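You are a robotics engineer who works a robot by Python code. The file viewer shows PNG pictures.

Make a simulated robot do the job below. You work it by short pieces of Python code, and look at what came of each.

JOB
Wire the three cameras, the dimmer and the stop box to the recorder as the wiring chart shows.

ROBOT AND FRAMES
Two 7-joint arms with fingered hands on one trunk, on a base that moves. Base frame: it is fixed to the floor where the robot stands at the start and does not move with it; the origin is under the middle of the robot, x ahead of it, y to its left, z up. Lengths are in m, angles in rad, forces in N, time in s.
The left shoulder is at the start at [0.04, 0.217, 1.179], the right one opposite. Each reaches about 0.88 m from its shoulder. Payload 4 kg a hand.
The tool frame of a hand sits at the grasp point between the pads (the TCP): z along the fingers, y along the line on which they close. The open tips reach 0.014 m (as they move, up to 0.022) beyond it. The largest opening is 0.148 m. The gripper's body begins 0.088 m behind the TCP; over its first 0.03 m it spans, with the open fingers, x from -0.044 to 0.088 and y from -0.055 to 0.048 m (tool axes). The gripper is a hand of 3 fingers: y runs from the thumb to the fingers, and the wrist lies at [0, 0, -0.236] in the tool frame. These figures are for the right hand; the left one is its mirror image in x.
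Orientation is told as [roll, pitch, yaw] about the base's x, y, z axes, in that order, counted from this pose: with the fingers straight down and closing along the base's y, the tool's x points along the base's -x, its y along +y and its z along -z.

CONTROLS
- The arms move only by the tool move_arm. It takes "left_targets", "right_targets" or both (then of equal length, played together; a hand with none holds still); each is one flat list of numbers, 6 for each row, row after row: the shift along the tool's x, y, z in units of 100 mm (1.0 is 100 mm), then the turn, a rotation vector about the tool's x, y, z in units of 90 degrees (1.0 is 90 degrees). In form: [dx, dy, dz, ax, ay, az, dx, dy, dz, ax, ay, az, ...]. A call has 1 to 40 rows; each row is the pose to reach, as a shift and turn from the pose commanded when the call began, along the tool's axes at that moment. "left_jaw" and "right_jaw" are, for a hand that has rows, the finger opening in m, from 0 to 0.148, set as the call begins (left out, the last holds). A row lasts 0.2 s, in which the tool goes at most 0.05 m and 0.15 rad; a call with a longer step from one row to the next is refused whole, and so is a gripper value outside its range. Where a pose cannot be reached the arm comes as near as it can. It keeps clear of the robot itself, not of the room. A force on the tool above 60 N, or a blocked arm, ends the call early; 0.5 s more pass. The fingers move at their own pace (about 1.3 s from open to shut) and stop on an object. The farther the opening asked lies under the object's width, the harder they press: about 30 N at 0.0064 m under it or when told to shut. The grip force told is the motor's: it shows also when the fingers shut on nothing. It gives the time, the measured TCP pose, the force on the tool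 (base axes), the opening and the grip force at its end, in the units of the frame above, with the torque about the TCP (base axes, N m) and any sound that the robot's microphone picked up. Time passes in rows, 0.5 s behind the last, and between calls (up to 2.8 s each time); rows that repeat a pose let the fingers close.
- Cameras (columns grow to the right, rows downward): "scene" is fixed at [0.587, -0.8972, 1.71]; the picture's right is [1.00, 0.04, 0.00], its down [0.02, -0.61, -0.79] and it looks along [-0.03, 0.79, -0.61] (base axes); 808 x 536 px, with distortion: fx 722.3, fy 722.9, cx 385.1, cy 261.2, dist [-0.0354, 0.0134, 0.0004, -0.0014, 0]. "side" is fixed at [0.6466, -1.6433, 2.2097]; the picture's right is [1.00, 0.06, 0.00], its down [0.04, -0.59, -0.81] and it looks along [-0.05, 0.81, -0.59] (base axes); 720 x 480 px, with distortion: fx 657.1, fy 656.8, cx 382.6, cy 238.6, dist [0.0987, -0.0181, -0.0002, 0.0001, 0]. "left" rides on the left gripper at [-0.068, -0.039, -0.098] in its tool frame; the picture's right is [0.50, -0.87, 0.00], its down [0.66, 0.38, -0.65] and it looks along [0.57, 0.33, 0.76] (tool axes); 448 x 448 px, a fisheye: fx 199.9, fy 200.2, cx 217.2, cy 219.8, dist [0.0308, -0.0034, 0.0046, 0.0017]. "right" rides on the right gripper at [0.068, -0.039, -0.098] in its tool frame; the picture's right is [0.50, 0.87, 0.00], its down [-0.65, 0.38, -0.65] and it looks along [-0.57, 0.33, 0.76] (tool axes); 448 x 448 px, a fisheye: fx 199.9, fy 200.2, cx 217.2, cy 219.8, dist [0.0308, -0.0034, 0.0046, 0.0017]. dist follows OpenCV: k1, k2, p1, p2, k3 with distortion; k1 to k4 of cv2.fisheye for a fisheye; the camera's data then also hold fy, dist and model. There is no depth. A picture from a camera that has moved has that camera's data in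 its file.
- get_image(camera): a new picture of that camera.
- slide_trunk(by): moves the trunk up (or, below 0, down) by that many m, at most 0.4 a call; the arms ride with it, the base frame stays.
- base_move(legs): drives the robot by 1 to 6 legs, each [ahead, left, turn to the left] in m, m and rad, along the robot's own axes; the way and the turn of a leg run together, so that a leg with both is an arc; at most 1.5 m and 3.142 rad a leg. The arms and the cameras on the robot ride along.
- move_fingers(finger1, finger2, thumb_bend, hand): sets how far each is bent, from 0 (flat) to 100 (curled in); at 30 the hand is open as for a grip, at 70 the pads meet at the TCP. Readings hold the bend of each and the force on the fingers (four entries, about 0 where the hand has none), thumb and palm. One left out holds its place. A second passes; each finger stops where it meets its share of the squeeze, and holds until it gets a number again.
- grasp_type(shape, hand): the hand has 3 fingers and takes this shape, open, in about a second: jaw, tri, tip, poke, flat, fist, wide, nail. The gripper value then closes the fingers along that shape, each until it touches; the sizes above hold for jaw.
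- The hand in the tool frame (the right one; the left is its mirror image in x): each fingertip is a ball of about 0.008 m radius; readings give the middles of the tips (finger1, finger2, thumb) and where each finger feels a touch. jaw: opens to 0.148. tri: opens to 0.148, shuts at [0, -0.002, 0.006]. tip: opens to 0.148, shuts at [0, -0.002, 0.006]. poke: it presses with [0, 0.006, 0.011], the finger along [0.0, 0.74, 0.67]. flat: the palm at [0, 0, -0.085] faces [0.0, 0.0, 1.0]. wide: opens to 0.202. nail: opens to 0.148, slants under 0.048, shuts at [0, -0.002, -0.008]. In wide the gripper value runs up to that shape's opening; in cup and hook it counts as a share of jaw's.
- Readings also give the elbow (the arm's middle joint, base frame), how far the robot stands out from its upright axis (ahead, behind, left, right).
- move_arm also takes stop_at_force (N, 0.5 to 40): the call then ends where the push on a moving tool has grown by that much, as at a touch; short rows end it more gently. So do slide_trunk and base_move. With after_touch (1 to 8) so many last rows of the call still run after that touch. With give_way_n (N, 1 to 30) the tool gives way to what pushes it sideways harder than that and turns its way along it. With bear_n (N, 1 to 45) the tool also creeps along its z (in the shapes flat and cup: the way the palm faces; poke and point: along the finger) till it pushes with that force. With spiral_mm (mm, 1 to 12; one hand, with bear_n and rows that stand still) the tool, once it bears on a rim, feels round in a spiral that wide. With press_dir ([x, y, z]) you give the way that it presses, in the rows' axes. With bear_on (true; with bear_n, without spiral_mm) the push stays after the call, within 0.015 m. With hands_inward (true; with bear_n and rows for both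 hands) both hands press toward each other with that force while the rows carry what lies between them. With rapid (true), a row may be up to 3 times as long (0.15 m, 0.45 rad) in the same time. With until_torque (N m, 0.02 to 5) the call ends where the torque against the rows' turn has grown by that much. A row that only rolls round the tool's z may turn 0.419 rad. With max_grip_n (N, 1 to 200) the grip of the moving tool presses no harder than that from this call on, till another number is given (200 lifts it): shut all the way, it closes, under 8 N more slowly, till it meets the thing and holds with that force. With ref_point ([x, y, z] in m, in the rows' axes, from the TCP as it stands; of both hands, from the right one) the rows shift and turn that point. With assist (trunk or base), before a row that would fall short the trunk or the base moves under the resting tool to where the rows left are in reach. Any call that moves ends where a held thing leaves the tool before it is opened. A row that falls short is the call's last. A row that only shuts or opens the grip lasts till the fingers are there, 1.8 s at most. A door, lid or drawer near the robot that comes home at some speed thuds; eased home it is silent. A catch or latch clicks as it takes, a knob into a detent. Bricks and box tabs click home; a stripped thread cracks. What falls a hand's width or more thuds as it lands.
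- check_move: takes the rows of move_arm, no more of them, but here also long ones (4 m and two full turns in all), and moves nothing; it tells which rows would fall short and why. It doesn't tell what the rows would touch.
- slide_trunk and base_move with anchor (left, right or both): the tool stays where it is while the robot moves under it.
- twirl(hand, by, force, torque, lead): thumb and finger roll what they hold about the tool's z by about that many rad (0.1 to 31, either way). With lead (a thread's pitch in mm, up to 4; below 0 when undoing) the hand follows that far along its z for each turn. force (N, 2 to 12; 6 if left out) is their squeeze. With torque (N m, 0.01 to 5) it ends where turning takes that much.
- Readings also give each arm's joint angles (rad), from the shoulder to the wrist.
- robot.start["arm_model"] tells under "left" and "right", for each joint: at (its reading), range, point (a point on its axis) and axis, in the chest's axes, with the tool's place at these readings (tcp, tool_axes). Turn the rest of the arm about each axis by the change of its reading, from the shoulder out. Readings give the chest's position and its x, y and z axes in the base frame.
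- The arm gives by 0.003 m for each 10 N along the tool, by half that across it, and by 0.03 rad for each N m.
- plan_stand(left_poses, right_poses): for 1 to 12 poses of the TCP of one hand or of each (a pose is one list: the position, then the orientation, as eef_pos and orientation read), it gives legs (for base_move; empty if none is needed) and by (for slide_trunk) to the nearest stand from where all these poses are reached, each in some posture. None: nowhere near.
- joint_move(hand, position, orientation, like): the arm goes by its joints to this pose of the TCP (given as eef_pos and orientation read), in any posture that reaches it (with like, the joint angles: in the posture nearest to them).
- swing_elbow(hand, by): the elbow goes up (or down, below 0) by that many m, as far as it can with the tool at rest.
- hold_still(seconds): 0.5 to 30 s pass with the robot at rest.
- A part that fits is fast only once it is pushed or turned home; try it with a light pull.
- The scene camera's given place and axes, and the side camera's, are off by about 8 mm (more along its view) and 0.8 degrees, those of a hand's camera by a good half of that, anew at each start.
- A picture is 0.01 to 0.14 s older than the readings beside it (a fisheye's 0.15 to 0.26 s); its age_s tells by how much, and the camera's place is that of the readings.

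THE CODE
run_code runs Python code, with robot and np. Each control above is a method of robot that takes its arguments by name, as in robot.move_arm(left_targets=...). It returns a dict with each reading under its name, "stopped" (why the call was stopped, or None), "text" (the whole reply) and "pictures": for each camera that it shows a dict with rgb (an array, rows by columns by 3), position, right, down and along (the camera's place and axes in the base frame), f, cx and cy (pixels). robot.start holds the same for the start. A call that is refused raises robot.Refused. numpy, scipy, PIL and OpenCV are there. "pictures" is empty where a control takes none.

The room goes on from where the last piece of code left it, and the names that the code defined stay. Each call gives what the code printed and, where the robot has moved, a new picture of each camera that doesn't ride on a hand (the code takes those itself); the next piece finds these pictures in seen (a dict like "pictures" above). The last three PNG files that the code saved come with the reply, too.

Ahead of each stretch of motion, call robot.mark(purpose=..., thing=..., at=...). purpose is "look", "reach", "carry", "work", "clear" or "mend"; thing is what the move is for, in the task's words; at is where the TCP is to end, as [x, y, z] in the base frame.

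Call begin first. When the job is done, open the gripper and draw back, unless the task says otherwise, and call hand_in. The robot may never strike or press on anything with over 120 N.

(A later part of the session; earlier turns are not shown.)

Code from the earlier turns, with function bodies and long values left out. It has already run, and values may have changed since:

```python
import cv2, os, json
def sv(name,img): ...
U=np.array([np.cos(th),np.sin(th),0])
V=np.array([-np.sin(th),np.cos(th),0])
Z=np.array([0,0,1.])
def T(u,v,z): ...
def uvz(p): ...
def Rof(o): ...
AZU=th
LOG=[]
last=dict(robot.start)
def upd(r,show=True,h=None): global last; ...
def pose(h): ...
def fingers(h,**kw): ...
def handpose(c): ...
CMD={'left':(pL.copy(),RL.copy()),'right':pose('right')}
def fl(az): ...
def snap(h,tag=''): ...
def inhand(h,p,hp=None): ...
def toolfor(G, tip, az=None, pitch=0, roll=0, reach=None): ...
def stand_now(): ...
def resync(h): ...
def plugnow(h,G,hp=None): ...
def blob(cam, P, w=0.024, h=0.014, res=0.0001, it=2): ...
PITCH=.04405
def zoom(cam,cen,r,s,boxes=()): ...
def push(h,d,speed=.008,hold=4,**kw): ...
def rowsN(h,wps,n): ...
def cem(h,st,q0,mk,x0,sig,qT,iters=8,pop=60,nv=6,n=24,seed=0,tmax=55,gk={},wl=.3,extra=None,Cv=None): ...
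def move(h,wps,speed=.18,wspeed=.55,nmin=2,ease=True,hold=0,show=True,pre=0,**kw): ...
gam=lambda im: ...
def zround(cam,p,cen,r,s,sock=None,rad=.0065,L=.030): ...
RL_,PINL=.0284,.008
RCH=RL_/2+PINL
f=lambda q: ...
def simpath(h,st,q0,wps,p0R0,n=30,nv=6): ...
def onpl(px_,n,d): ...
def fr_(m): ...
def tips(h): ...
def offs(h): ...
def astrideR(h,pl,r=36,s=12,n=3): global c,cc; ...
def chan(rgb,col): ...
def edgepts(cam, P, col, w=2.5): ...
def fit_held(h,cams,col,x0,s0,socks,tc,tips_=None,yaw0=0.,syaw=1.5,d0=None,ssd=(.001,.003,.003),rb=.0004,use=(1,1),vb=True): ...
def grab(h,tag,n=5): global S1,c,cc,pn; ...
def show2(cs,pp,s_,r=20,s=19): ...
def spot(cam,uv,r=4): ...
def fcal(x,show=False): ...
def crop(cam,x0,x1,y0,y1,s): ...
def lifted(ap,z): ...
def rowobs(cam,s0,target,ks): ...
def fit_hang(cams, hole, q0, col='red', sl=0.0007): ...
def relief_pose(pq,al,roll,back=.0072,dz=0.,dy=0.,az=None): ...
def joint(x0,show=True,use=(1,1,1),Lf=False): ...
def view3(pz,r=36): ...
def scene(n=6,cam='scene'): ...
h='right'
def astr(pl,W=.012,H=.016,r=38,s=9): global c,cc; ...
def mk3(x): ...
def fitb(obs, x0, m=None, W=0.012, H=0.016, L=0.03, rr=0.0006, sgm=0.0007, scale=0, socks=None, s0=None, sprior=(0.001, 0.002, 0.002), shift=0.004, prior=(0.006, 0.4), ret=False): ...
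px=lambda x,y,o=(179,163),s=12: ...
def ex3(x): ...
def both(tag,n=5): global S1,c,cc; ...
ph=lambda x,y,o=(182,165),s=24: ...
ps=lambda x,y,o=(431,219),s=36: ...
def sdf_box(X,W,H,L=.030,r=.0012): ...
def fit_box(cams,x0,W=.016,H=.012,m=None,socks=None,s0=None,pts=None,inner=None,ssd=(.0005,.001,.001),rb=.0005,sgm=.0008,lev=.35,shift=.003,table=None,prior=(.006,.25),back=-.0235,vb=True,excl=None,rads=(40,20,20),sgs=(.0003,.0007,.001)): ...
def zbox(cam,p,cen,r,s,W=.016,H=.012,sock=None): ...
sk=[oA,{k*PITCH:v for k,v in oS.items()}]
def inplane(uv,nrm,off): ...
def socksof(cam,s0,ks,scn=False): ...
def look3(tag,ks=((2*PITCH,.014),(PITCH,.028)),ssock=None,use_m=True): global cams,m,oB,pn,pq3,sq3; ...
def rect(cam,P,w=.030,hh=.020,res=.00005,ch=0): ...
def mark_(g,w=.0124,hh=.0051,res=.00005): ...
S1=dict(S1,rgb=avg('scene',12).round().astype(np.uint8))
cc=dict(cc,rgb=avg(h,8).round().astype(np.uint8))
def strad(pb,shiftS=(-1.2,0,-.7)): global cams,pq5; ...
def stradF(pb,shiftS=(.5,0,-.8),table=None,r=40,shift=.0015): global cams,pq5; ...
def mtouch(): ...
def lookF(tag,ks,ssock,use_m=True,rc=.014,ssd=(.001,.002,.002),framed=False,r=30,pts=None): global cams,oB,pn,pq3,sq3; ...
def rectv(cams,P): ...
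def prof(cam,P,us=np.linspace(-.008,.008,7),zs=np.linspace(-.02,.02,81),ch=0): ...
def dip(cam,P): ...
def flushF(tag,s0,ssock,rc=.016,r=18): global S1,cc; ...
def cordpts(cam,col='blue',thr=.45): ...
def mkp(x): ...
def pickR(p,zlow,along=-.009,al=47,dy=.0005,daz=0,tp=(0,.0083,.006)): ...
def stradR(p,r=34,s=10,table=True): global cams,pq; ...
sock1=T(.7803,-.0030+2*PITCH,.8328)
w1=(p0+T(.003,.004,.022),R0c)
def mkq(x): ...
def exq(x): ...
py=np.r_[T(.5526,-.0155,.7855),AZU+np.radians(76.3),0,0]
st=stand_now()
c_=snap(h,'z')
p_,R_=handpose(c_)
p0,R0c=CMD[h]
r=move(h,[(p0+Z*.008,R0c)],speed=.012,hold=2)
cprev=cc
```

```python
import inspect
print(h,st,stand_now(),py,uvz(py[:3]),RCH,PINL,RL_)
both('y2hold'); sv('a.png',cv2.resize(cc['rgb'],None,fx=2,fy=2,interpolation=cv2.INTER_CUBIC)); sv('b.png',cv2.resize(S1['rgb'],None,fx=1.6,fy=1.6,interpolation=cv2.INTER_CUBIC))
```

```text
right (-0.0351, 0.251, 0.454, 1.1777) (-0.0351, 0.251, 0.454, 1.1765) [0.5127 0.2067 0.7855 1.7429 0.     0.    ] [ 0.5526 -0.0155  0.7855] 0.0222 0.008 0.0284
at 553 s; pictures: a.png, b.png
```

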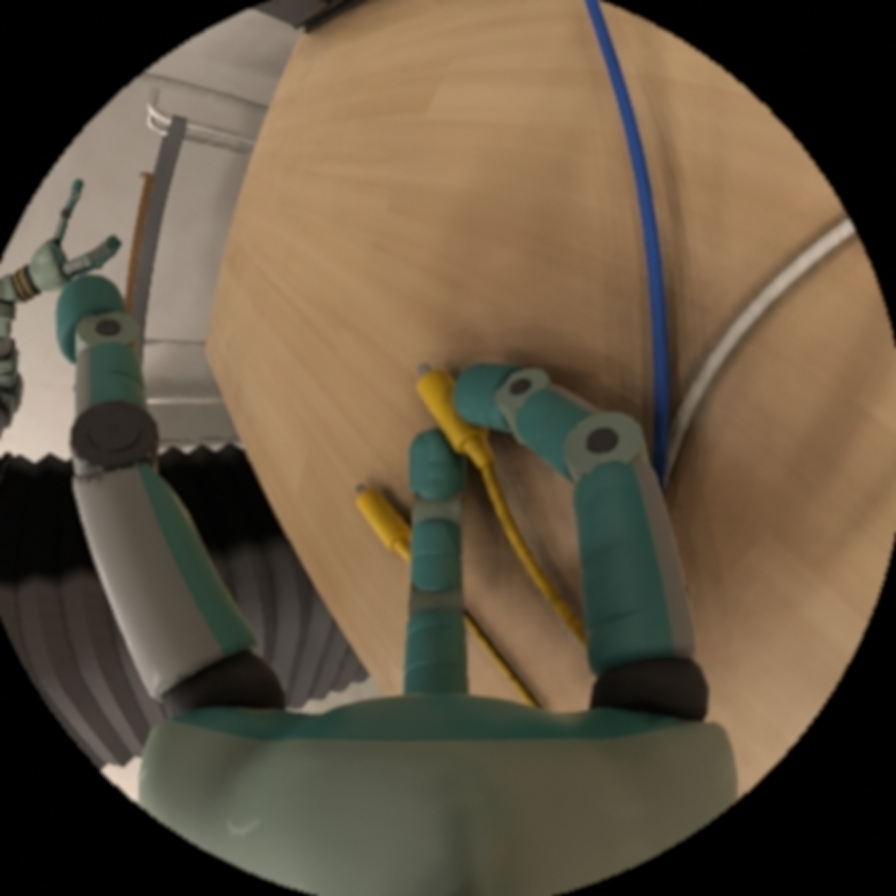

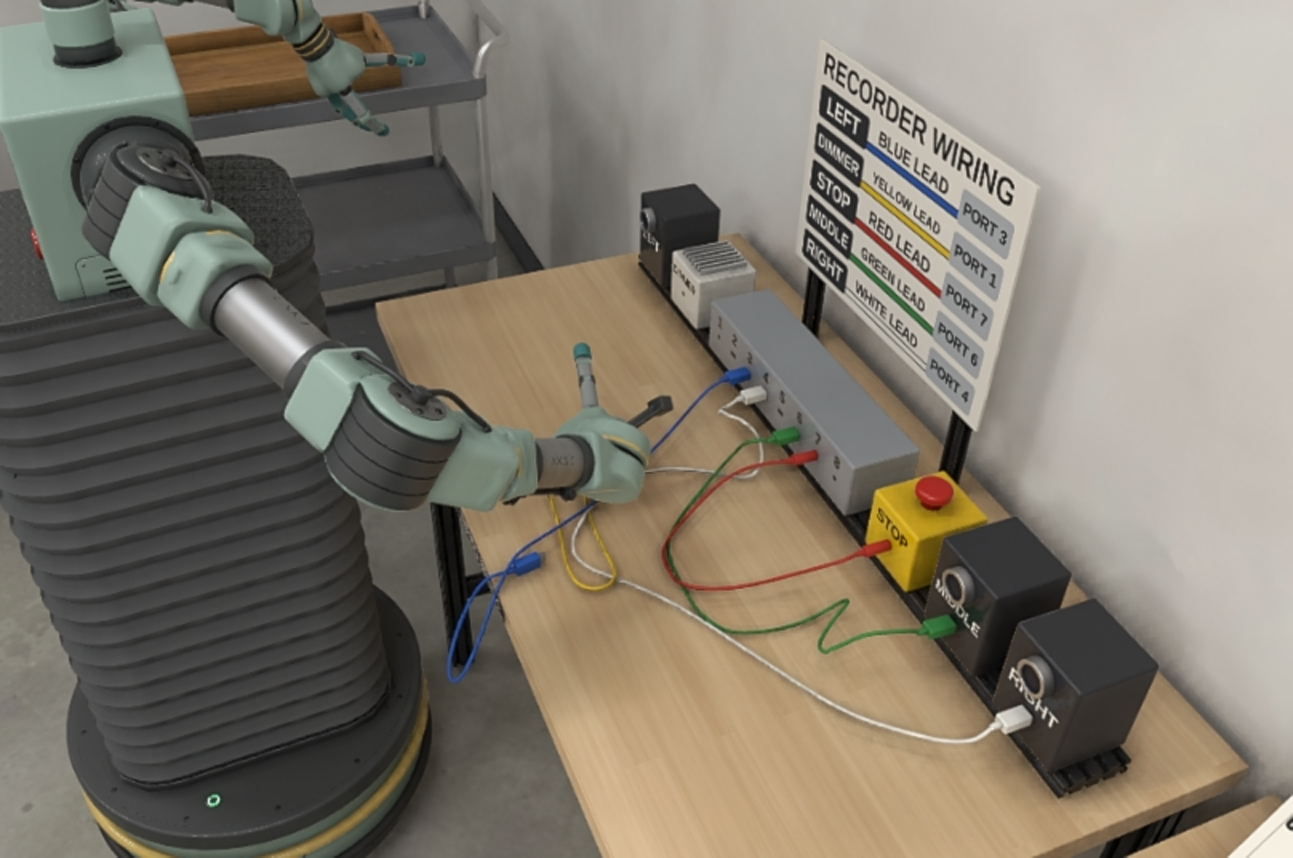

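```python
robot.mark(purpose='carry',thing='yellow lead, plug for port 1',at=[float(a) for a in sock1-.06*U])
r=push(h,[0,0,2],speed=.01,hold=4,max_grip_n=14); offs(h)
```

```text
t 554.3 right uvz [ 0.5492 -0.0233  0.8066] F [-0.8  0.4 -0.9] w 0.1054 gf 2.0 q [ 1.01  1.17 -1.59  1.53 -0.75  0.85 -1.97]
  rows 6 err mm [-0.6  1.1  0.4] rot [ 0.     0.001 -0.003]
bend [65.0, 66.0, 19.0] rho [0.0159 0.0148 0.1101] z [ 0.0079  0.0079 -0.0111] ff [1.6, 1.5, 0.0, 0.0, 0.0, 0.0] sep 26.4 touch [[0.0078, 0.0096, 0.0092], [-0.0044, 0.009, 0.0093], None]
torque [ 0.034  0.029 -0.01 ] [[0.0139, 0.0078, 0.0079], [-0.0125, 0.0079, 0.0079], [0.0, -0.1101, -0.0111]]
tips [[13.9, 7.8, 7.9], [-12.5, 7.9, 7.9]] touch-centre [1.  1.4 1.3] below axis 2.0 F [-0.8  0.4 -0.9]
at 554 s; pictures: scene, side
```

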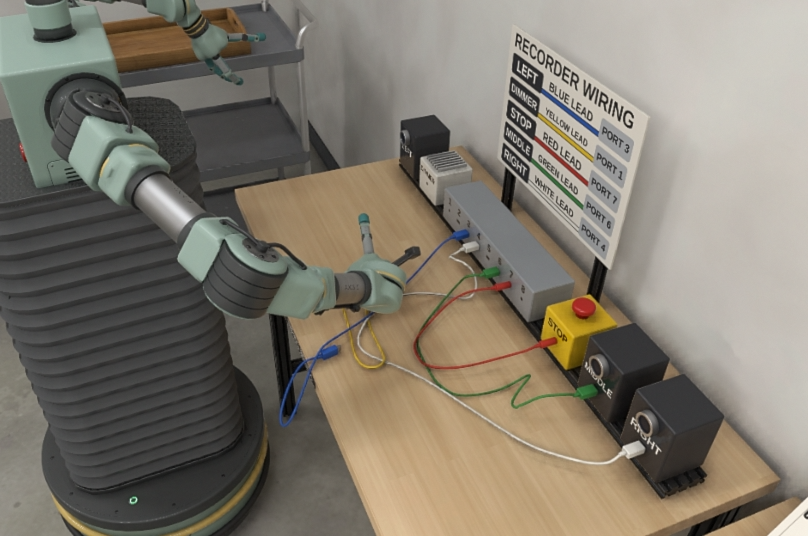

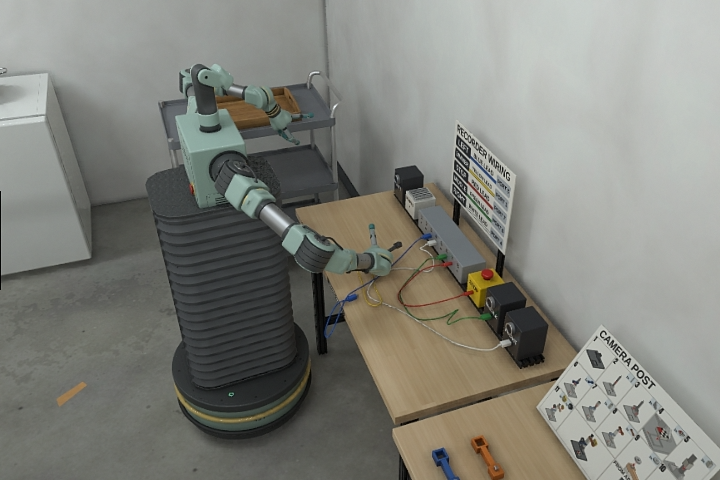

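```python
for i,l in enumerate(LOG):
    tc=l.get('right_touch')
    if not tc or None in tc[:2] or 'right_fingertips' not in l: continue
    t=np.array(l['right_fingertips'])[:2]; sep=np.linalg.norm(t[0]-t[1])*1e3
    if not 24.5<sep<28.5: continue
    d=(np.mean(tc[:2],0)-t.mean(0))*1000; R=Rof(l['right_orientation']); 
    print(i,l['clock'],'sep %.1f'%sep,l['right_finger forces'][:2],'d',d.round(1),'ax %.1f'%(d[1]*.72+d[2]*.69),'world',uvz(R@d).round(1),'tip',(t.mean(0)*1e3).round(1),uvz(np.array(l['right_eef_pos'])))
```

```text
184 402.9 sep 26.8 [0.6, 1.0] d [-1.8  4.5  2.6] ax 5.0 world [-2.1 -0.3 -5. ] tip [0.7 7.4 6.2] [0.5682 0.0396 0.7985]
185 403.8 sep 25.4 [0.8, 1.0] d [0.5 0.6 1. ] ax 1.1 world [ 0.7  0.2 -1.1] tip [-0.1  7.8  5.6] [0.5702 0.0431 0.7978]
192 416.6 sep 25.8 [0.9, 1.8] d [-1.9  2.8  2.4] ax 3.6 world [ 0.3  1.9 -3.7] tip [-0.4  7.6  6.6] [ 0.7448 -0.1753  0.7994]
193 417.7 sep 25.9 [0.4, 0.9] d [-0.1  1.6  2.4] ax 2.8 world [ 0.7 -0.  -2.8] tip [0.2 7.1 6.4] [ 0.745  -0.1751  0.7996]
194 418.7 sep 24.6 [6.7, 5.8] d [0.2 1.5 1.9] ax 2.4 world [ 0.4 -0.2 -2.4] tip [0.9 6.7 8.8] [ 0.7448 -0.1738  0.8002]
195 421.0 sep 24.6 [5.5, 5.8] d [0.5 1.5 0.9] ax 1.7 world [-0.3 -0.9 -1.5] tip [0.9 6.7 8.8] [ 0.7288 -0.1747  0.8476]
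196 422.5 sep 24.6 [5.4, 5.7] d [-0.3  1.6  0.6] ax 1.6 world [-0.7 -0.  -1.7] tip [0.9 6.7 8.8] [ 0.7423 -0.1754  0.847 ]
197 423.7 sep 24.6 [5.3, 5.7] d [0.4 1.2 0.5] ax 1.2 world [-0.5 -0.6 -1.1] tip [0.9 6.7 8.8] [ 0.7444 -0.1769  0.8472]
227 489.6 sep 27.1 [0.5, 0.3] d [0.6 3.8 8.5] ax 8.6 world [ 3.1  1.3 -8.7] tip [-0.1  7.2  6.4] [0.6915 0.0466 0.7981]
251 528.2 sep 24.8 [5.4, 4.8] d [0.2 0.9 0.9] ax 1.3 world [ 0.2  0.  -1.3] tip [-1.7  7.1  7.5] [ 0.5472 -0.0196  0.8011]
254 532.6 sep 26.6 [2.1, 1.5] d [-1.   3.6  6.4] ax 7.0 world [-0.4  2.3 -7. ] tip [-0.7  8.6  5.4] [ 0.55   -0.0183  0.7983]
255 533.8 sep 27.0 [1.1, 2.1] d [-0.9  2.7  6. ] ax 6.1 world [-0.2  2.6 -6.1] tip [-1.5  9.   5.7] [ 0.5495 -0.0186  0.7985]
256 537.1 sep 27.8 [0.8, 0.3] d [0.2 1.7 1.3] ax 2.2 world [ 0.2 -0.3 -2.2] tip [2.6 6.7 6.5] [ 0.5489 -0.019   0.799 ]
257 537.7 sep 25.3 [0.6, 0.9] d [1.  0.9 0.7] ax 1.1 world [ 1.  -0.4 -1.1] tip [-4.3  9.3  5.4] [ 0.5487 -0.0188  0.7991]
264 549.5 sep 27.2 [0.5, 0.5] d [0.8 2.3 1.7] ax 2.9 world [ 0.8 -0.1 -2.9] tip [1.8 7.6 6.2] [ 0.5507 -0.0233  0.7977]
267 553.0 sep 26.5 [1.5, 1.6] d [0.3 1.2 0.8] ax 1.4 world [ 0.3 -0.  -1.4] tip [0.7 7.8 7.4] [ 0.55   -0.0251  0.8051]
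268 554.3 sep 26.4 [1.6, 1.5] d [1.  1.4 1.3] ax 2.0 world [ 1.   0.1 -2. ] tip [0.7 7.8 7.9] [ 0.5492 -0.0233  0.8066]
at 554 s; pictures: none, as the robot has not moved
```

```python
r=fingers(h,finger1=69,finger2=69); offs(h)
both('y2firm'); sv('a.png',cv2.resize(cc['rgb'][130:310,140:320],None,fx=5,fy=5,interpolation=cv2.INTER_CUBIC))
```

```text
bend [66.0, 69.0, 19.0] rho [0.0157 0.0106 0.1101] z [ 0.0075  0.0051 -0.0111] ff [4.9, 5.2, 0.1, 0.1, 0.0, 0.0] sep 25.4 touch [[0.0083, 0.0067, 0.0081], [-0.0044, 0.0047, 0.0069], None]
tips [[14.9, 4.9, 7.5], [-10.3, 2.6, 5.1]] touch-centre [-0.4  2.   1.2] below axis 2.2 F [-0.1  0.  -0.5]
at 555 s; pictures: scene, side, a.png
```

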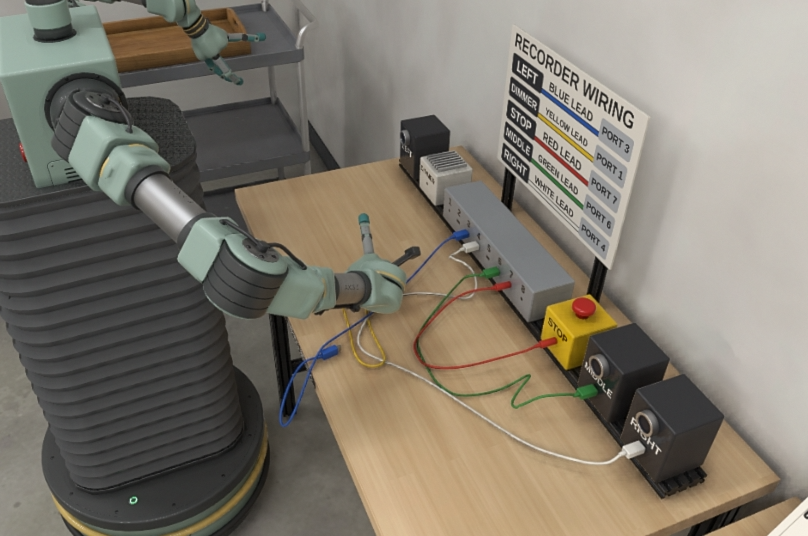

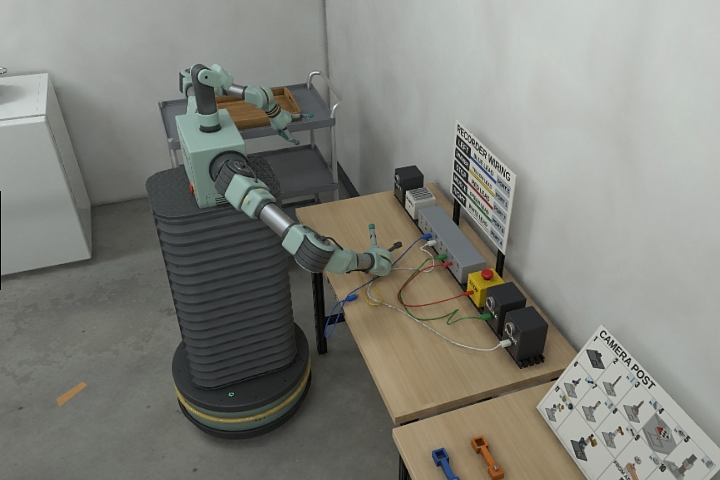

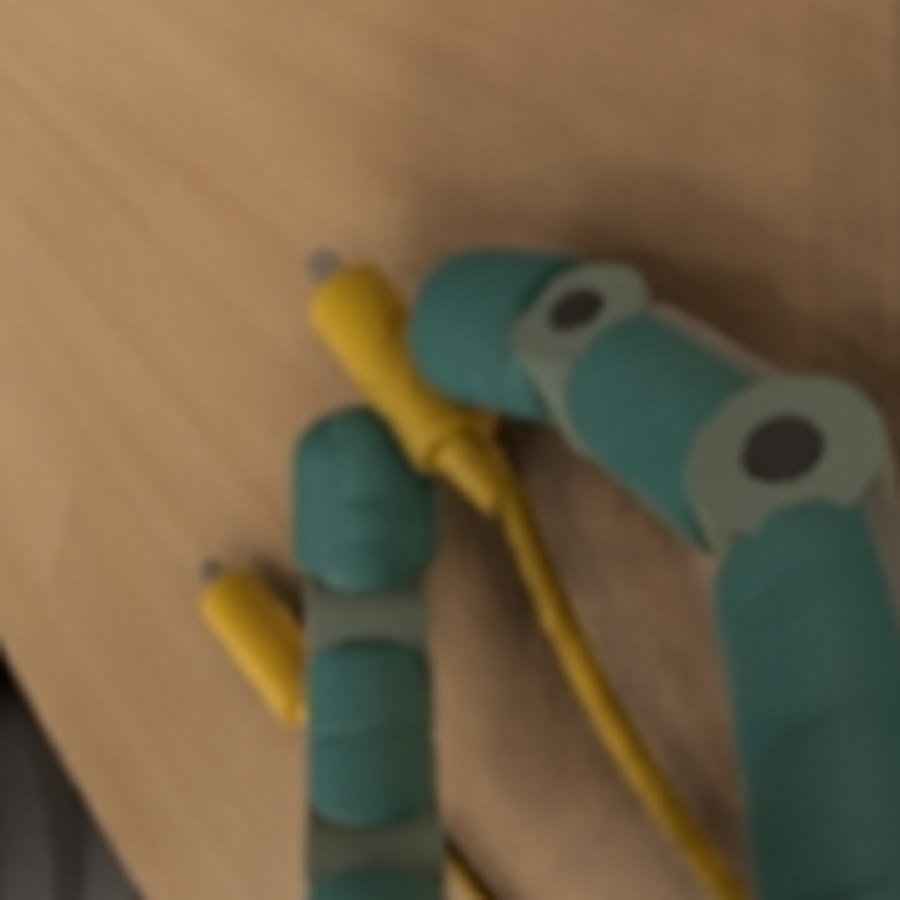

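```python
pt,Rt=CMD[h]; tm=pt+Rt@np.array(last[h+'_fingertips'])[:2].mean(0); print(uvz(tm))
res=[]
for pit in (0,.2,.4):
    f_,l_=fl(py[3]); x0=np.r_[tm+.008*f_-.002*Z,py[3],pit]
    pp,_,cs=fit_held(h,[cc],'yellow',x0,x0[:3],None,last['right_touch'][:2],syaw=8,d0=.0025); res.append((pp,cs))
sv('a.png',np.hstack([zround(cs[0],pp,pp[:3],45,7) for pp,cs in res]))
```

```text
[ 0.5528 -0.0219  0.7996]
centre [ 0.554  -0.0144  0.7983] az 76.2 pitch 4.6 edge bias [0.06 0.  ] pts [117] rms 0.33 shift [] last res [ 0.7 -2.9  0. ]
tip-sock [ 4.6 21.2  2.4] sd [1.4 3.2 3.4] sock [ 0.5547 -0.0141  0.7976]
centre [ 0.554  -0.0144  0.7983] az 76.1 pitch 4.9 edge bias [0.05 0.  ] pts [117] rms 0.33 shift [] last res [ 0.8 -2.8  0. ]
tip-sock [ 4.7 21.2  2.6] sd [1.3 3.2 3.4] sock [ 0.5547 -0.0141  0.7976]
centre [ 0.5549 -0.0136  0.7967] az 78.7 pitch 21.1 edge bias [-0.18  0.  ] pts [87] rms 0.36 shift [] last res [-1.2  1.2 -0.3]
tip-sock [ 4.2 20.8  7.1] sd [1.3 3.2 3.4] sock [ 0.5547 -0.0141  0.7976]
crop origin 175 158 scale 7 size 630 
crop origin 175 158 scale 7 size 630 
crop origin 176 156 scale 7 size 630
at 555 s; pictures: a.png
```

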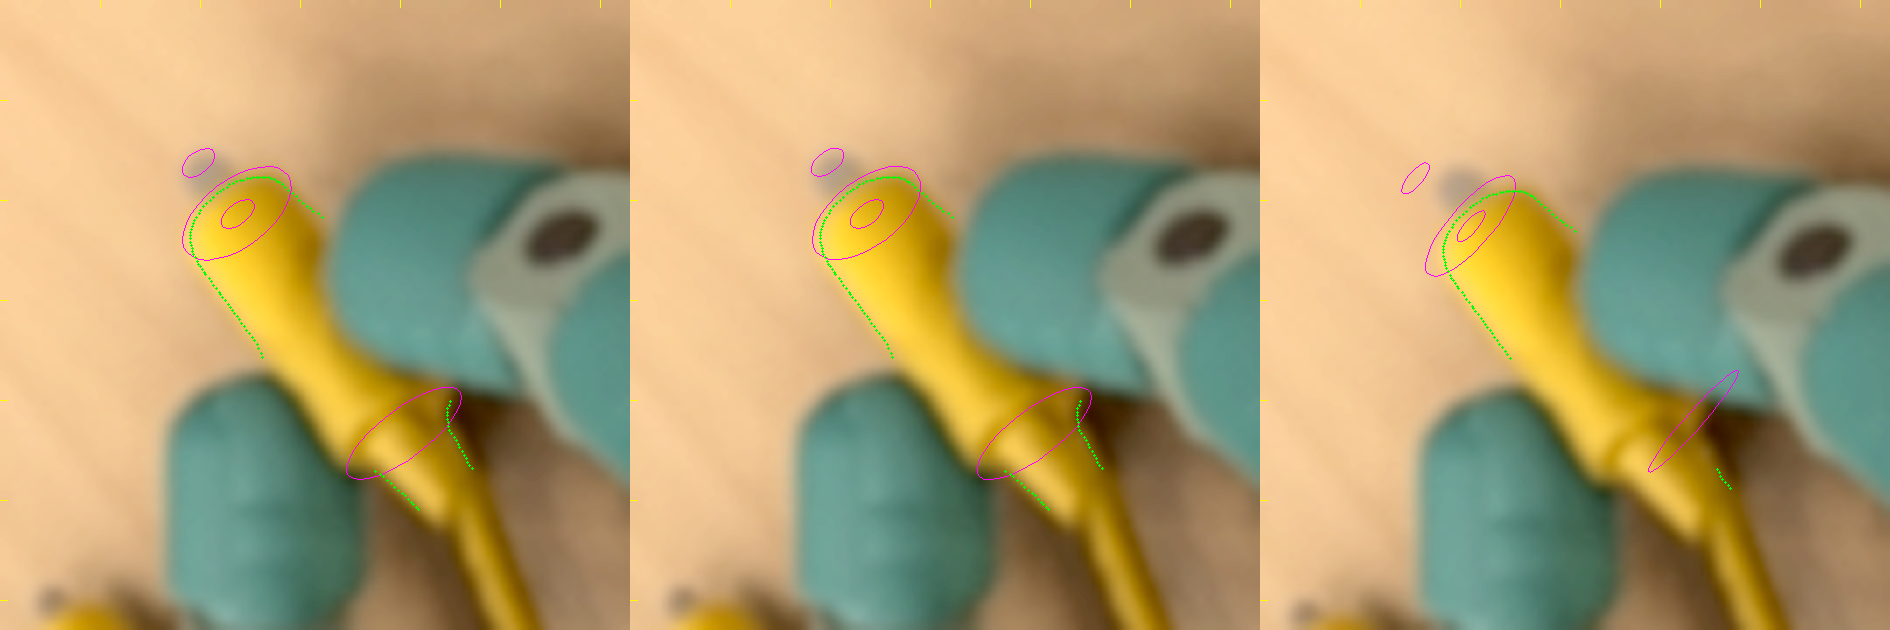

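```python
res=[]
for pit in (-.15,-.3,-.45):
    f_,l_=fl(py[3]); x0=np.r_[tm+.008*f_*np.cos(pit)+(.008*np.sin(pit)-.003)*Z,py[3],pit]
    pp,_,cs=fit_held(h,[cc],'yellow',x0,x0[:3],None,last['right_touch'][:2],syaw=8,d0=.0033); res.append((pp,cs))
sv('a.png',np.hstack([zround(cs[0],pp,pp[:3],45,7,rad=.0063,L=RL_) for pp,cs in res]))
```

```text
centre [ 0.5539 -0.0141  0.798 ] az 77.4 pitch 3.0 edge bias [0.1 0. ] pts [115] rms 0.39 shift [] last res [ 0.8 -3.6 -0.1]
tip-sock [ 4.1 21.8  3.8] sd [1.4 3.2 3.5] sock [ 0.5547 -0.0142  0.7954]
centre [ 0.5539 -0.014   0.798 ] az 77.8 pitch 2.4 edge bias [0.12 0.  ] pts [115] rms 0.42 shift [] last res [ 0.7 -3.6 -0.2]
tip-sock [ 4.  22.2  4.7] sd [1.4 3.2 3.4] sock [ 0.5546 -0.0145  0.7942]
centre [ 0.5539 -0.0139  0.798 ] az 77.9 pitch 2.2 edge bias [0.12 0.  ] pts [115] rms 0.45 shift [] last res [ 0.7 -3.6 -0.2]
tip-sock [ 4.1 22.6  5.7] sd [1.4 3.2 3.4] sock [ 0.5545 -0.0149  0.7931]
crop origin 175 158 scale 7 size 630 
crop origin 175 158 scale 7 size 630 
crop origin 175 158 scale 7 size 630 
at 555 s; pictures: a.png
```

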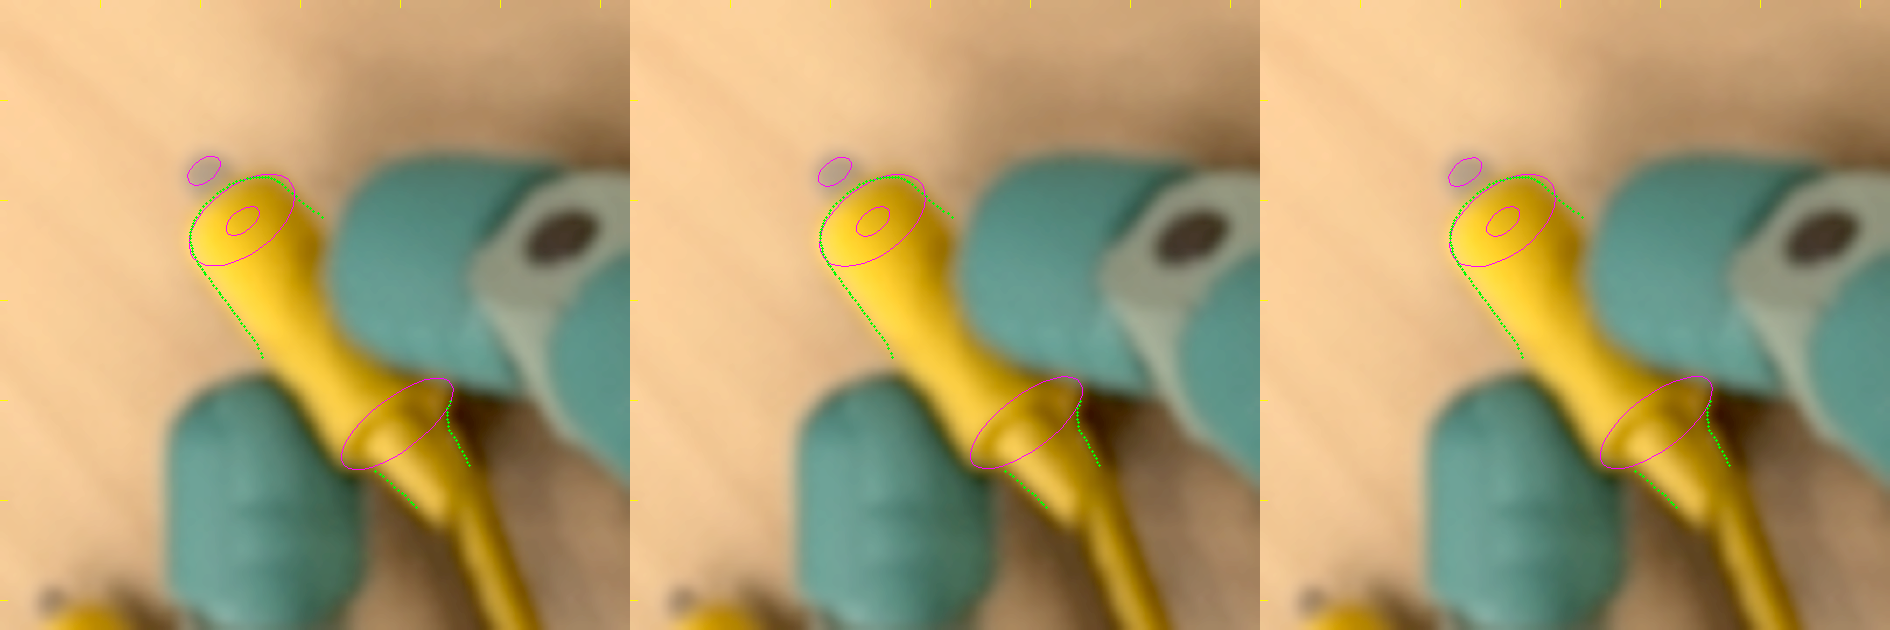

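```python
pp=res[0][0]; G=inhand(h,pp); sock=sock1.copy(); print(uvz(sock))
pE,RE=toolfor(G,sock-.016*U+.002*Z,roll=np.radians(-25),reach=RCH); print(uvz(pE))
print('old w1',uvz(w1[0]),'old p0',uvz(p0))
p0,R0c=CMD[h]; w1=(p0+T(0.002,.002,.018),R0c); st=stand_now(); q0=np.array(last[h+'_joint angles'])
xb0=np.array([.031,-.023,.003,.363,-.217,-.032,-.017,.016,-.002,.126,-.15,-.129])
simpath(h,st,q0,mkq(xb0),CMD[h])
xb,mu_,Cv_=cem(h,st,q0,mkq,xb0,[.012]*3+[.08]*3+[.012]*3+[.08]*3,qT=np.array([1.0,.7,-1.4,1.7,.5,-1.4,-1.6]),iters=6,gk=dict(umax=.765,ztop=.89,zmin=.80,headskip=3,tailskip=3),wl=.6,extra=exq)
print(xb.round(3)); 
for n_ in (24,30,36): simpath(h,st,q0,mkq(xb),CMD[h],n=n_)
for p_,R_ in mkq(xb): 
    pn=plugnow(h,G,(p_,R_)); print(uvz(p_),'plug',uvz(pn[:3]),np.degrees(pn[3:]-[AZU,0,0]).round(0))
```

```text
[0.7803 0.0851 0.8328]
[0.7316 0.0904 0.842 ]
old w1 [ 0.5505 -0.0144  0.8217] old p0 [ 0.5498 -0.0244  0.7962]
  end [ 0.65  0.28 -0.81  1.64  0.3  -1.76 -2.02] sign [-1 -1 -1 -1 -1 -1] step 0.09 min|q6| [0.02 0.03 0.02 0.03 0.03 0.02] margin [0.5  0.5  0.5  0.5  0.5  0.46] err 0.0000 T 3.2
5 best 2.13 flip 1.00 step 0.11 L 2.9 popflip 1.00
[ 0.016 -0.023  0.008  0.225 -0.117 -0.025 -0.027  0.015 -0.005  0.078 -0.112 -0.083]
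  end [ 0.99  0.45 -1.37  1.64  0.62 -1.82 -1.53] sign [-1 -1 -1 -1 -1 -1] step 0.18 min|q6| [0.01 0.01 0.01 0.01 0.01 0.01] margin [0.47 0.47 0.47 0.47 0.47 0.47] err 0.0000 T 2.9
  end [ 0.99  0.45 -1.37  1.64  0.62 -1.82 -1.53] sign [-1 -1 -1 -1 -1 -1] step 0.17 min|q6| [0.01 0.01 0.01 0.01 0.01 0.01] margin [0.47 0.47 0.47 0.47 0.47 0.47] err 0.0001 T 2.9
  end [ 0.99  0.45 -1.37  1.64  0.62 -1.82 -1.53] sign [-1 -1 -1 -1 -1 -1] step 0.24 min|q6| [0.01 0.02 0.01 0.01 0.01 0.01] margin [0.47 0.47 0.47 0.47 0.47 0.47] err 0.0003 T 2.9
[ 0.5518 -0.0224  0.8242] plug [ 0.5559 -0.0121  0.816 ] [77.  3.  0.]
[ 0.6307 -0.0063  0.8437] plug [0.6411 0.0006 0.8378] [ 49.  12. -11.]
[0.6506 0.072  0.8372] plug [0.6626 0.0713 0.8304] [ 18.   5. -19.]
[0.7316 0.0904 0.842 ] plug [0.7421 0.0851 0.8348] [  0.  -0. -25.]
at 555 s; pictures: none, as the robot has not moved
```

```python
for x in (xb0,xb,(xb0+xb)/2):
    print(x.round(3),exq(x))
    for n_ in (22,26,30): simpath(h,st,q0,mkq(x),CMD[h],n=n_,nv=10)
    for p_,R_ in mkq(x)[1:3]: 
        pn=plugnow(h,G,(p_,R_)); print('   ',uvz(p_),'plug',uvz(pn[:3]),np.degrees(pn[3:]-[AZU,0,0]).round(0))
```

```text
[ 0.031 -0.023  0.003  0.363 -0.217 -0.032 -0.017  0.016 -0.002  0.126 -0.15  -0.129] 0.0
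  end [ 0.64  0.27 -0.79  1.64  0.28 -1.75 -2.04] sign [-1 -1 -1 -1 -1 -1 -1 -1 -1 -1] step 0.13 min|q6| [0. 0. 0. 0. 0. 0. 0. 0. 0. 0.] margin [0.5 0.5 0.5 0.5 0.5 0.5 0.5 0.5 0.5 0.5] err 0.0000 T 3.2
  end [ 0.65  0.28 -0.8   1.64  0.29 -1.76 -2.03] sign [-1 -1 -1 -1 -1 -1 -1 -1 -1 -1] step 0.11 min|q6| [0.01 0.01 0.01 0.01 0.01 0.01 0.01 0.01 0.01 0.01] margin [0.5  0.5  0.5  0.5  0.5  0.5  0.5  0.49 0.5  0.5 ] err 0.0000 T 3.2
  end [ 0.65  0.28 -0.81  1.64  0.3  -1.76 -2.02] sign [-1 -1 -1 -1 -1 -1 -1 -1 -1 -1] step 0.09 min|q6| [0.02 0.02 0.02 0.02 0.02 0.02 0.02 0.02 0.02 0.02] margin [0.5  0.5  0.5  0.5  0.5  0.5  0.5  0.48 0.5  0.5 ] err 0.0000 T 3.2
    [ 0.6457 -0.0059  0.8385] plug [0.6569 0.0013 0.8348] [ 50.  21. -14.]
    [0.6607 0.0726 0.8397] plug [0.673  0.0715 0.8335] [ 16.   8. -18.]
[ 0.016 -0.023  0.008  0.225 -0.117 -0.025 -0.027  0.015 -0.005  0.078 -0.112 -0.083] 0.0
  end [ 0.99  0.45 -1.38  1.64  0.62 -1.82 -1.53] sign [-1 -1 -1 -1 -1 -1 -1 -1 -1 -1] step 0.12 min|q6| [0.04 0.04 0.04 0.04 0.04 0.04 0.04 0.04 0.04 0.04] margin [0.47 0.47 0.47 0.47 0.47 0.47 0.47 0.47 0.47 0.47] err 0.0000 T 2.9
  end [ 0.99  0.45 -1.37  1.64  0.62 -1.82 -1.53] sign [-1 -1 -1 -1 -1 -1 -1 -1 -1 -1] step 0.10 min|q6| [0.02 0.02 0.02 0.02 0.02 0.02 0.02 0.02 0.02 0.02] margin [0.47 0.47 0.47 0.47 0.47 0.47 0.47 0.47 0.47 0.47] err 0.0000 T 2.9
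  end [ 0.99  0.45 -1.37  1.64  0.62 -1.82 -1.53] sign [-1 -1 -1 -1 -1 -1 -1 -1 -1 -1] step 0.09 min|q6| [0.01 0.01 0.01 0.01 0.01 0.01 0.01 0.01 0.01 0.01] margin [0.47 0.47 0.47 0.47 0.47 0.47 0.47 0.47 0.47 0.47] err 0.0000 T 2.9
    [ 0.6307 -0.0063  0.8437] plug [0.6411 0.0006 0.8378] [ 49.  12. -11.]
    [0.6506 0.072  0.8372] plug [0.6626 0.0713 0.8304] [ 18.   5. -19.]
[ 0.023 -0.023  0.006  0.294 -0.167 -0.028 -0.022  0.016 -0.003  0.102 -0.131 -0.106] 0.0
  end [ 0.77  0.37 -1.02  1.64  0.43 -1.8  -1.82] sign [-1 -1 -1 -1 -1 -1 -1 -1 -1 -1] step 0.12 min|q6| [0.03 0.03 0.03 0.03 0.03 0.03 0.03 0.03 0.03 0.03] margin [0.48 0.48 0.48 0.48 0.48 0.48 0.48 0.48 0.48 0.48] err 0.0000 T 3.0
  end [ 0.77  0.37 -1.02  1.64  0.43 -1.8  -1.82] sign [-1 -1 -1 -1 -1 -1 -1 -1 -1 -1] step 0.10 min|q6| [0.01 0.01 0.01 0.01 0.01 0.01 0.01 0.01 0.01 0.01] margin [0.48 0.48 0.48 0.48 0.48 0.48 0.48 0.48 0.48 0.48] err 0.0000 T 3.0
  end [ 0.78  0.37 -1.03  1.64  0.44 -1.81 -1.81] sign [-1 -1 -1 -1 -1 -1 -1 -1 -1 -1] step 0.09 min|q6| [0.02 0.01 0.02 0.02 0.01 0.02 0.02 0.01 0.02 0.02] margin [0.49 0.49 0.49 0.49 0.49 0.49 0.49 0.49 0.49 0.49] err 0.0000 T 3.0
    [ 0.6382 -0.0061  0.8411] plug [0.649  0.001  0.8363] [ 49.  17. -12.]
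    [0.6556 0.0723 0.8384] plug [0.6678 0.0714 0.8319] [ 17.   7. -18.]
at 555 s; pictures: none, as the robot has not moved
```

```python
xm=(xb0+xb)/2; X,L_=rowsN(h,mkq(xm),26); X=np.r_[X,X[-1:]]
d=np.diff(np.r_[np.zeros((1,6)),X],axis=0); print('max step',np.linalg.norm(d[:,:3],axis=1).max()/10,np.linalg.norm(d[:,3:],axis=1).max()*np.pi/2)
ck=robot.check_move(right_targets=[float(a) for a in X.ravel()])['text']; print(ck[:400])
```

```text
max step 0.014237761286482515 0.09820041807249535
every row is in reach
right fingertips at the last pose, as now bent (base frame): [[0.645, 0.362, 0.841], [0.635, 0.381, 0.834], [0.672, 0.434, 0.929]]
at 555 s; pictures: scene, side
```

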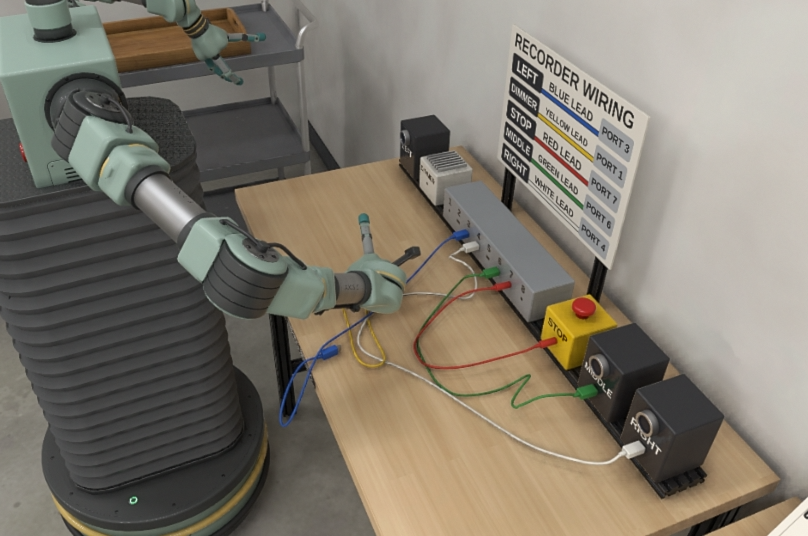

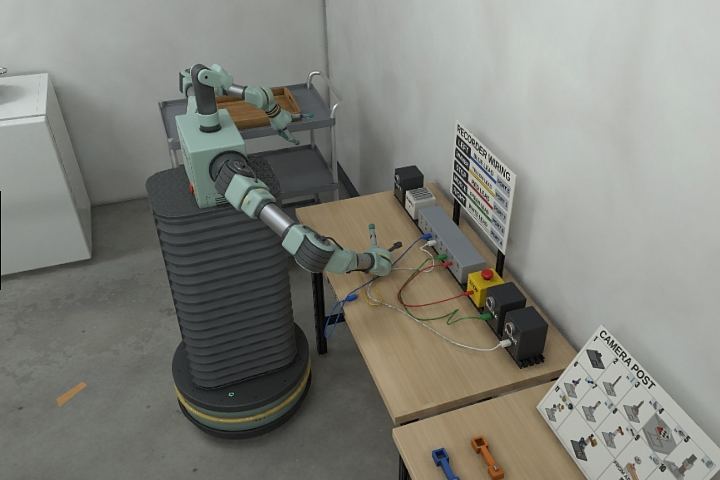

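```python
robot.mark(purpose='carry',thing='yellow lead, plug for port 1',at=[float(a) for a in pE])
r=upd(robot.move_arm(right_targets=[float(a) for a in X.ravel()]),h=h)
CMD[h]=(pE,RE) if not r['stopped'] else pose(h)
tips(h); offs(h); print((uvz(pose(h)[0]-pE)*1e3).round(1))
both('y2p1'); sv('a.png',cv2.resize(cc['rgb'],None,fx=2,fy=2,interpolation=cv2.INTER_CUBIC)); sv('b.png',gam(zoom(S1,sock,50,9)))
```

```text
t 561.1 right uvz [0.7313 0.0903 0.8429] F [ 0.2 -0.1 -0.6] w 0.1021 gf 5.0 q [ 0.76  0.37 -1.    1.65  0.42 -1.8  -1.83]
bend [66.0, 69.0, 19.0] rho [0.0148 0.01   0.1101] z [ 0.0085  0.005  -0.0111] ff [4.8, 4.9, 0.1, 0.1, 0.0, 0.1] sep 23.6 touch [[0.0097, 0.006, 0.0084], [-0.0028, 0.006, 0.0075], None]
tips [[14.3, 3.9, 8.5], [-9.0, 4.4, 5.0]] touch-centre [0.8 1.8 1.2] below axis 2.2 F [ 0.2 -0.1 -0.6]
[-0.3 -0.1  0.9]
crop origin 399 159 scale 9 size 900
at 561 s; pictures: scene, side, a.png, b.png
```

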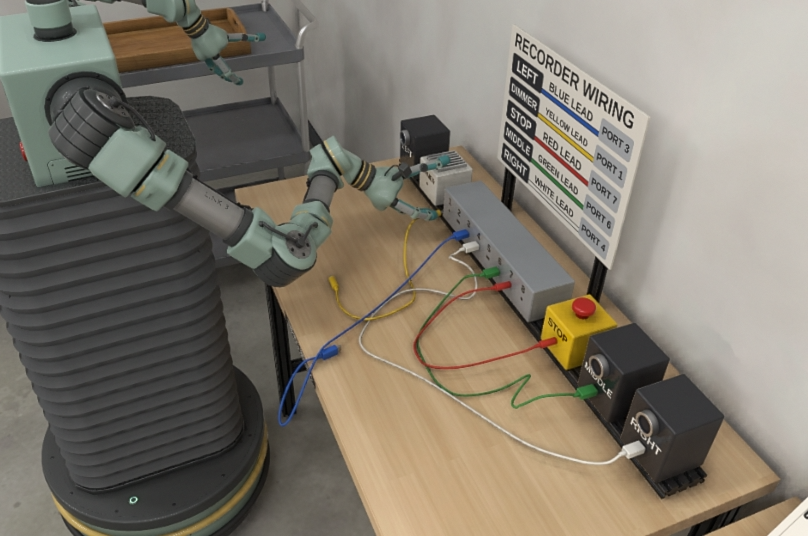

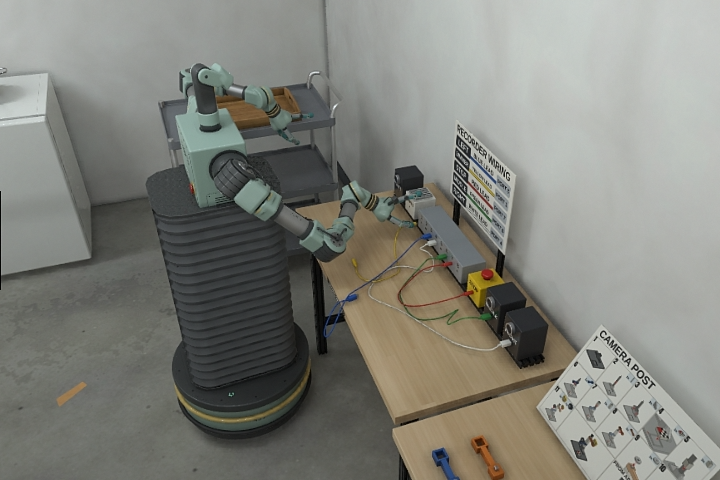

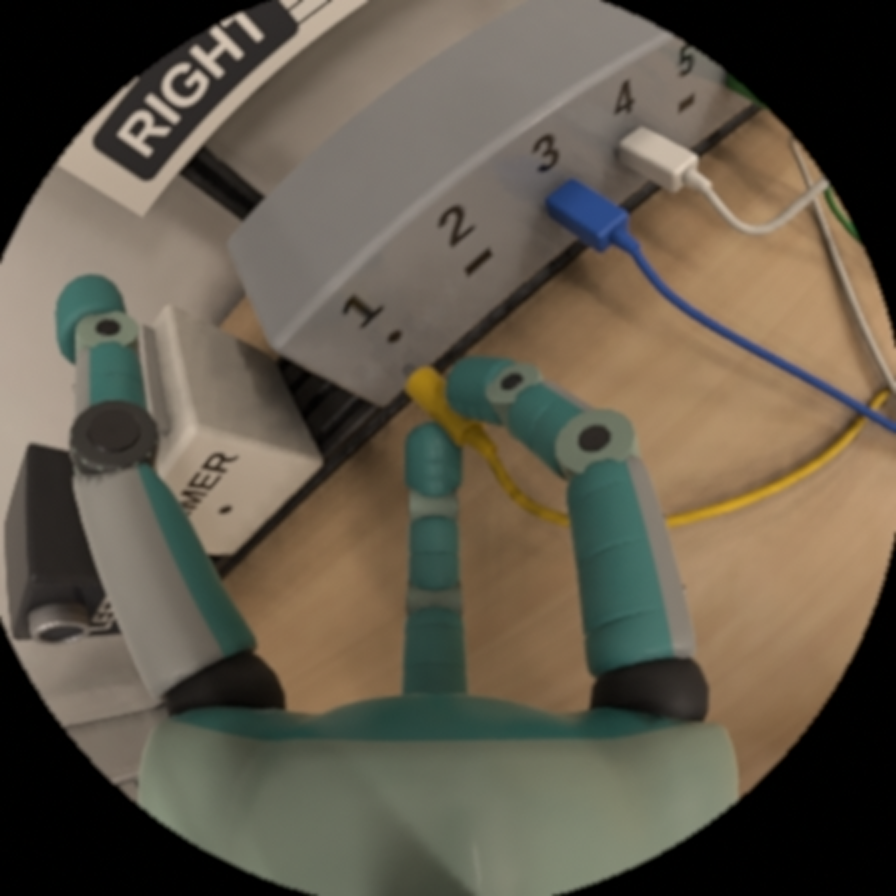

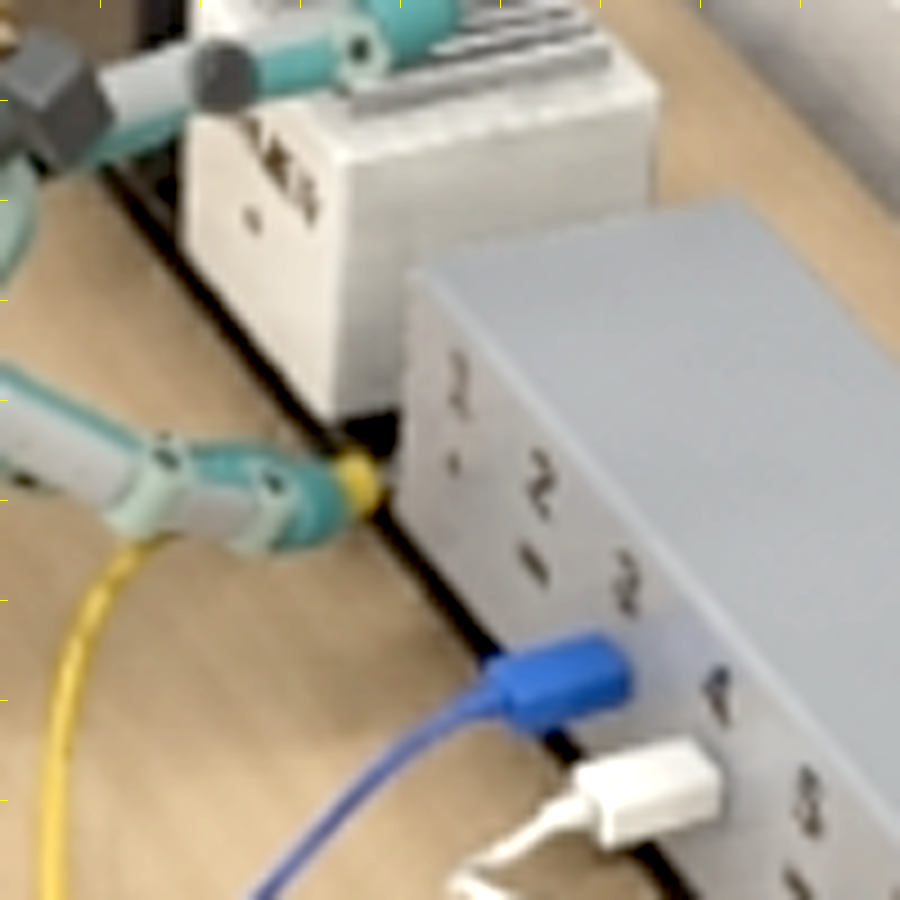

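```python
print(sk)
s_h={}
for k in (0,-PITCH,-4*PITCH):
    b=blob(cc,sock+k*V,it=4); s_h[k]=b[0]; print(k,b[0].round(2),(uvz(b[1]-sock-k*V)*1e3).round(1),np.round(b[2],4))
b=blob(cc,T(.7803,.202,.8328),it=4); print('dimmer',b[0],uvz(b[1]))
sv('a.png',gam(zoom(cc,sock-.015*U,45,10)))
```

```text
[{0.0881: array([ 68.9937, 158.1203]), 0.04405: array([124.4164, 157.8256]), 0.0: array([169.8615, 159.5947]), -0.0881: array([231.2448, 164.8283])}, {0.0881: array([448.8725, 210.0582]), 0.04405: array([457.7847, 221.1443]), 0.0: array([467.2078, 232.5335]), -0.0881: array([487.3327, 257.2505])}]
0 [196.84 167.96] [ 0.  -2.2  0.1] [0.0053 0.0051]
-0.04405 [238.8  130.53] [-0.  -2.4  0.1] [0.0125 0.005 ]
-0.1762 [342.81  51.15] [ 0.  -2.5 -0.1] [0.0126 0.0057]
dimmer [112.2875 254.4828] [0.7803 0.199  0.833 ]
crop origin 159 137 scale 10 size 900
at 561 s; pictures: a.png
```

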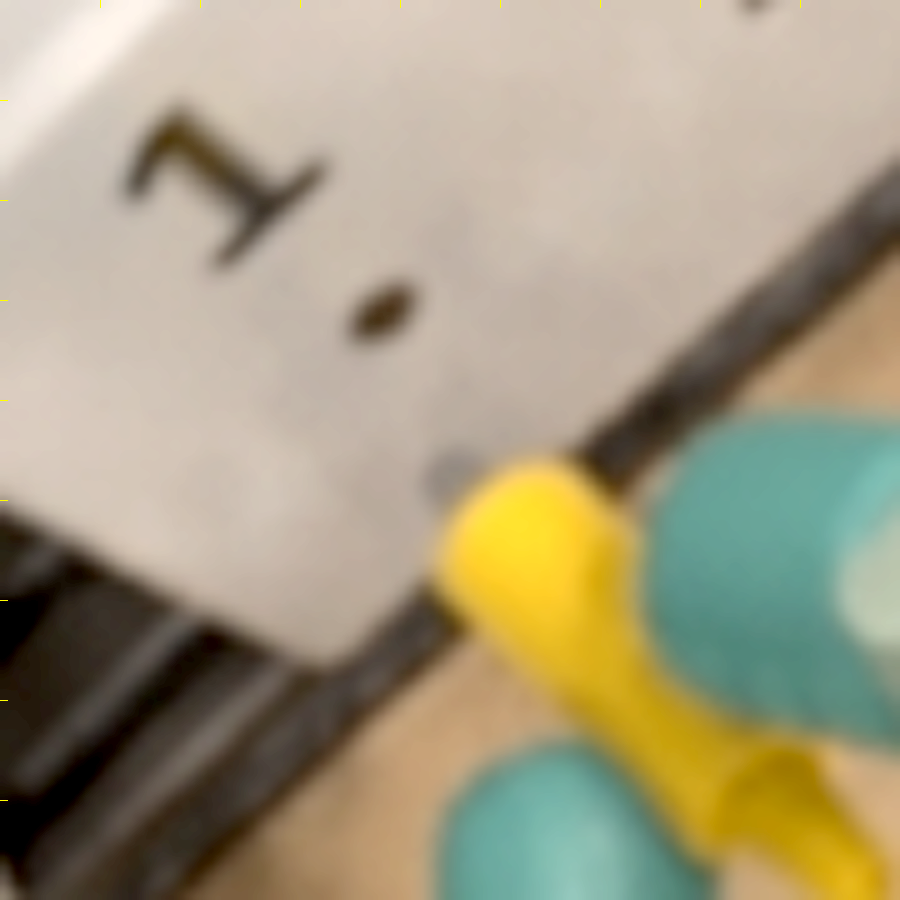

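```python
s_s={0:spot(S1,sk[1][0.0881],3),-PITCH:spot(S1,sk[1][0.04405]),-4*PITCH:spot(S1,sk[1][-0.0881])}; print(s_s)
pn=plugnow(h,G)
pp,s1_,cs=fit_held(h,[cc,S1],'yellow',pn,sock,[s_h,s_s],last['right_touch'][:2],syaw=8,d0=.002)
pn2=pp.copy()
sv('a.png',np.hstack([zround(cs[0],pp,pp[:3]+.008*U,45,10,s1_,rad=.0063,L=RL_),zround(cs[1],pp,pp[:3]+.015*U,18,25,s1_,rad=.0063,L=RL_)]))
```

```text
{0: array([448.9004, 210.1931]), -0.04405: array([457.7808, 221.143 ]), -0.1762: array([487.3278, 257.2461])}
centre [0.7426 0.0839 0.833 ] az 6.4 pitch 0.4 edge bias [0.01 0.19] pts [111, 17] rms 0.23 shift [-0.6  0.1 -1.5] last res [ 0.6 -0.2 -0.8]
tip-sock [-15.4   3.4   0. ] sd [0.6 0.4 1.5] sock [0.7801 0.0829 0.8331]
crop origin 171 149 scale 10 size 900 
crop origin 421 194 scale 25 size 900
at 561 s; pictures: a.png
```

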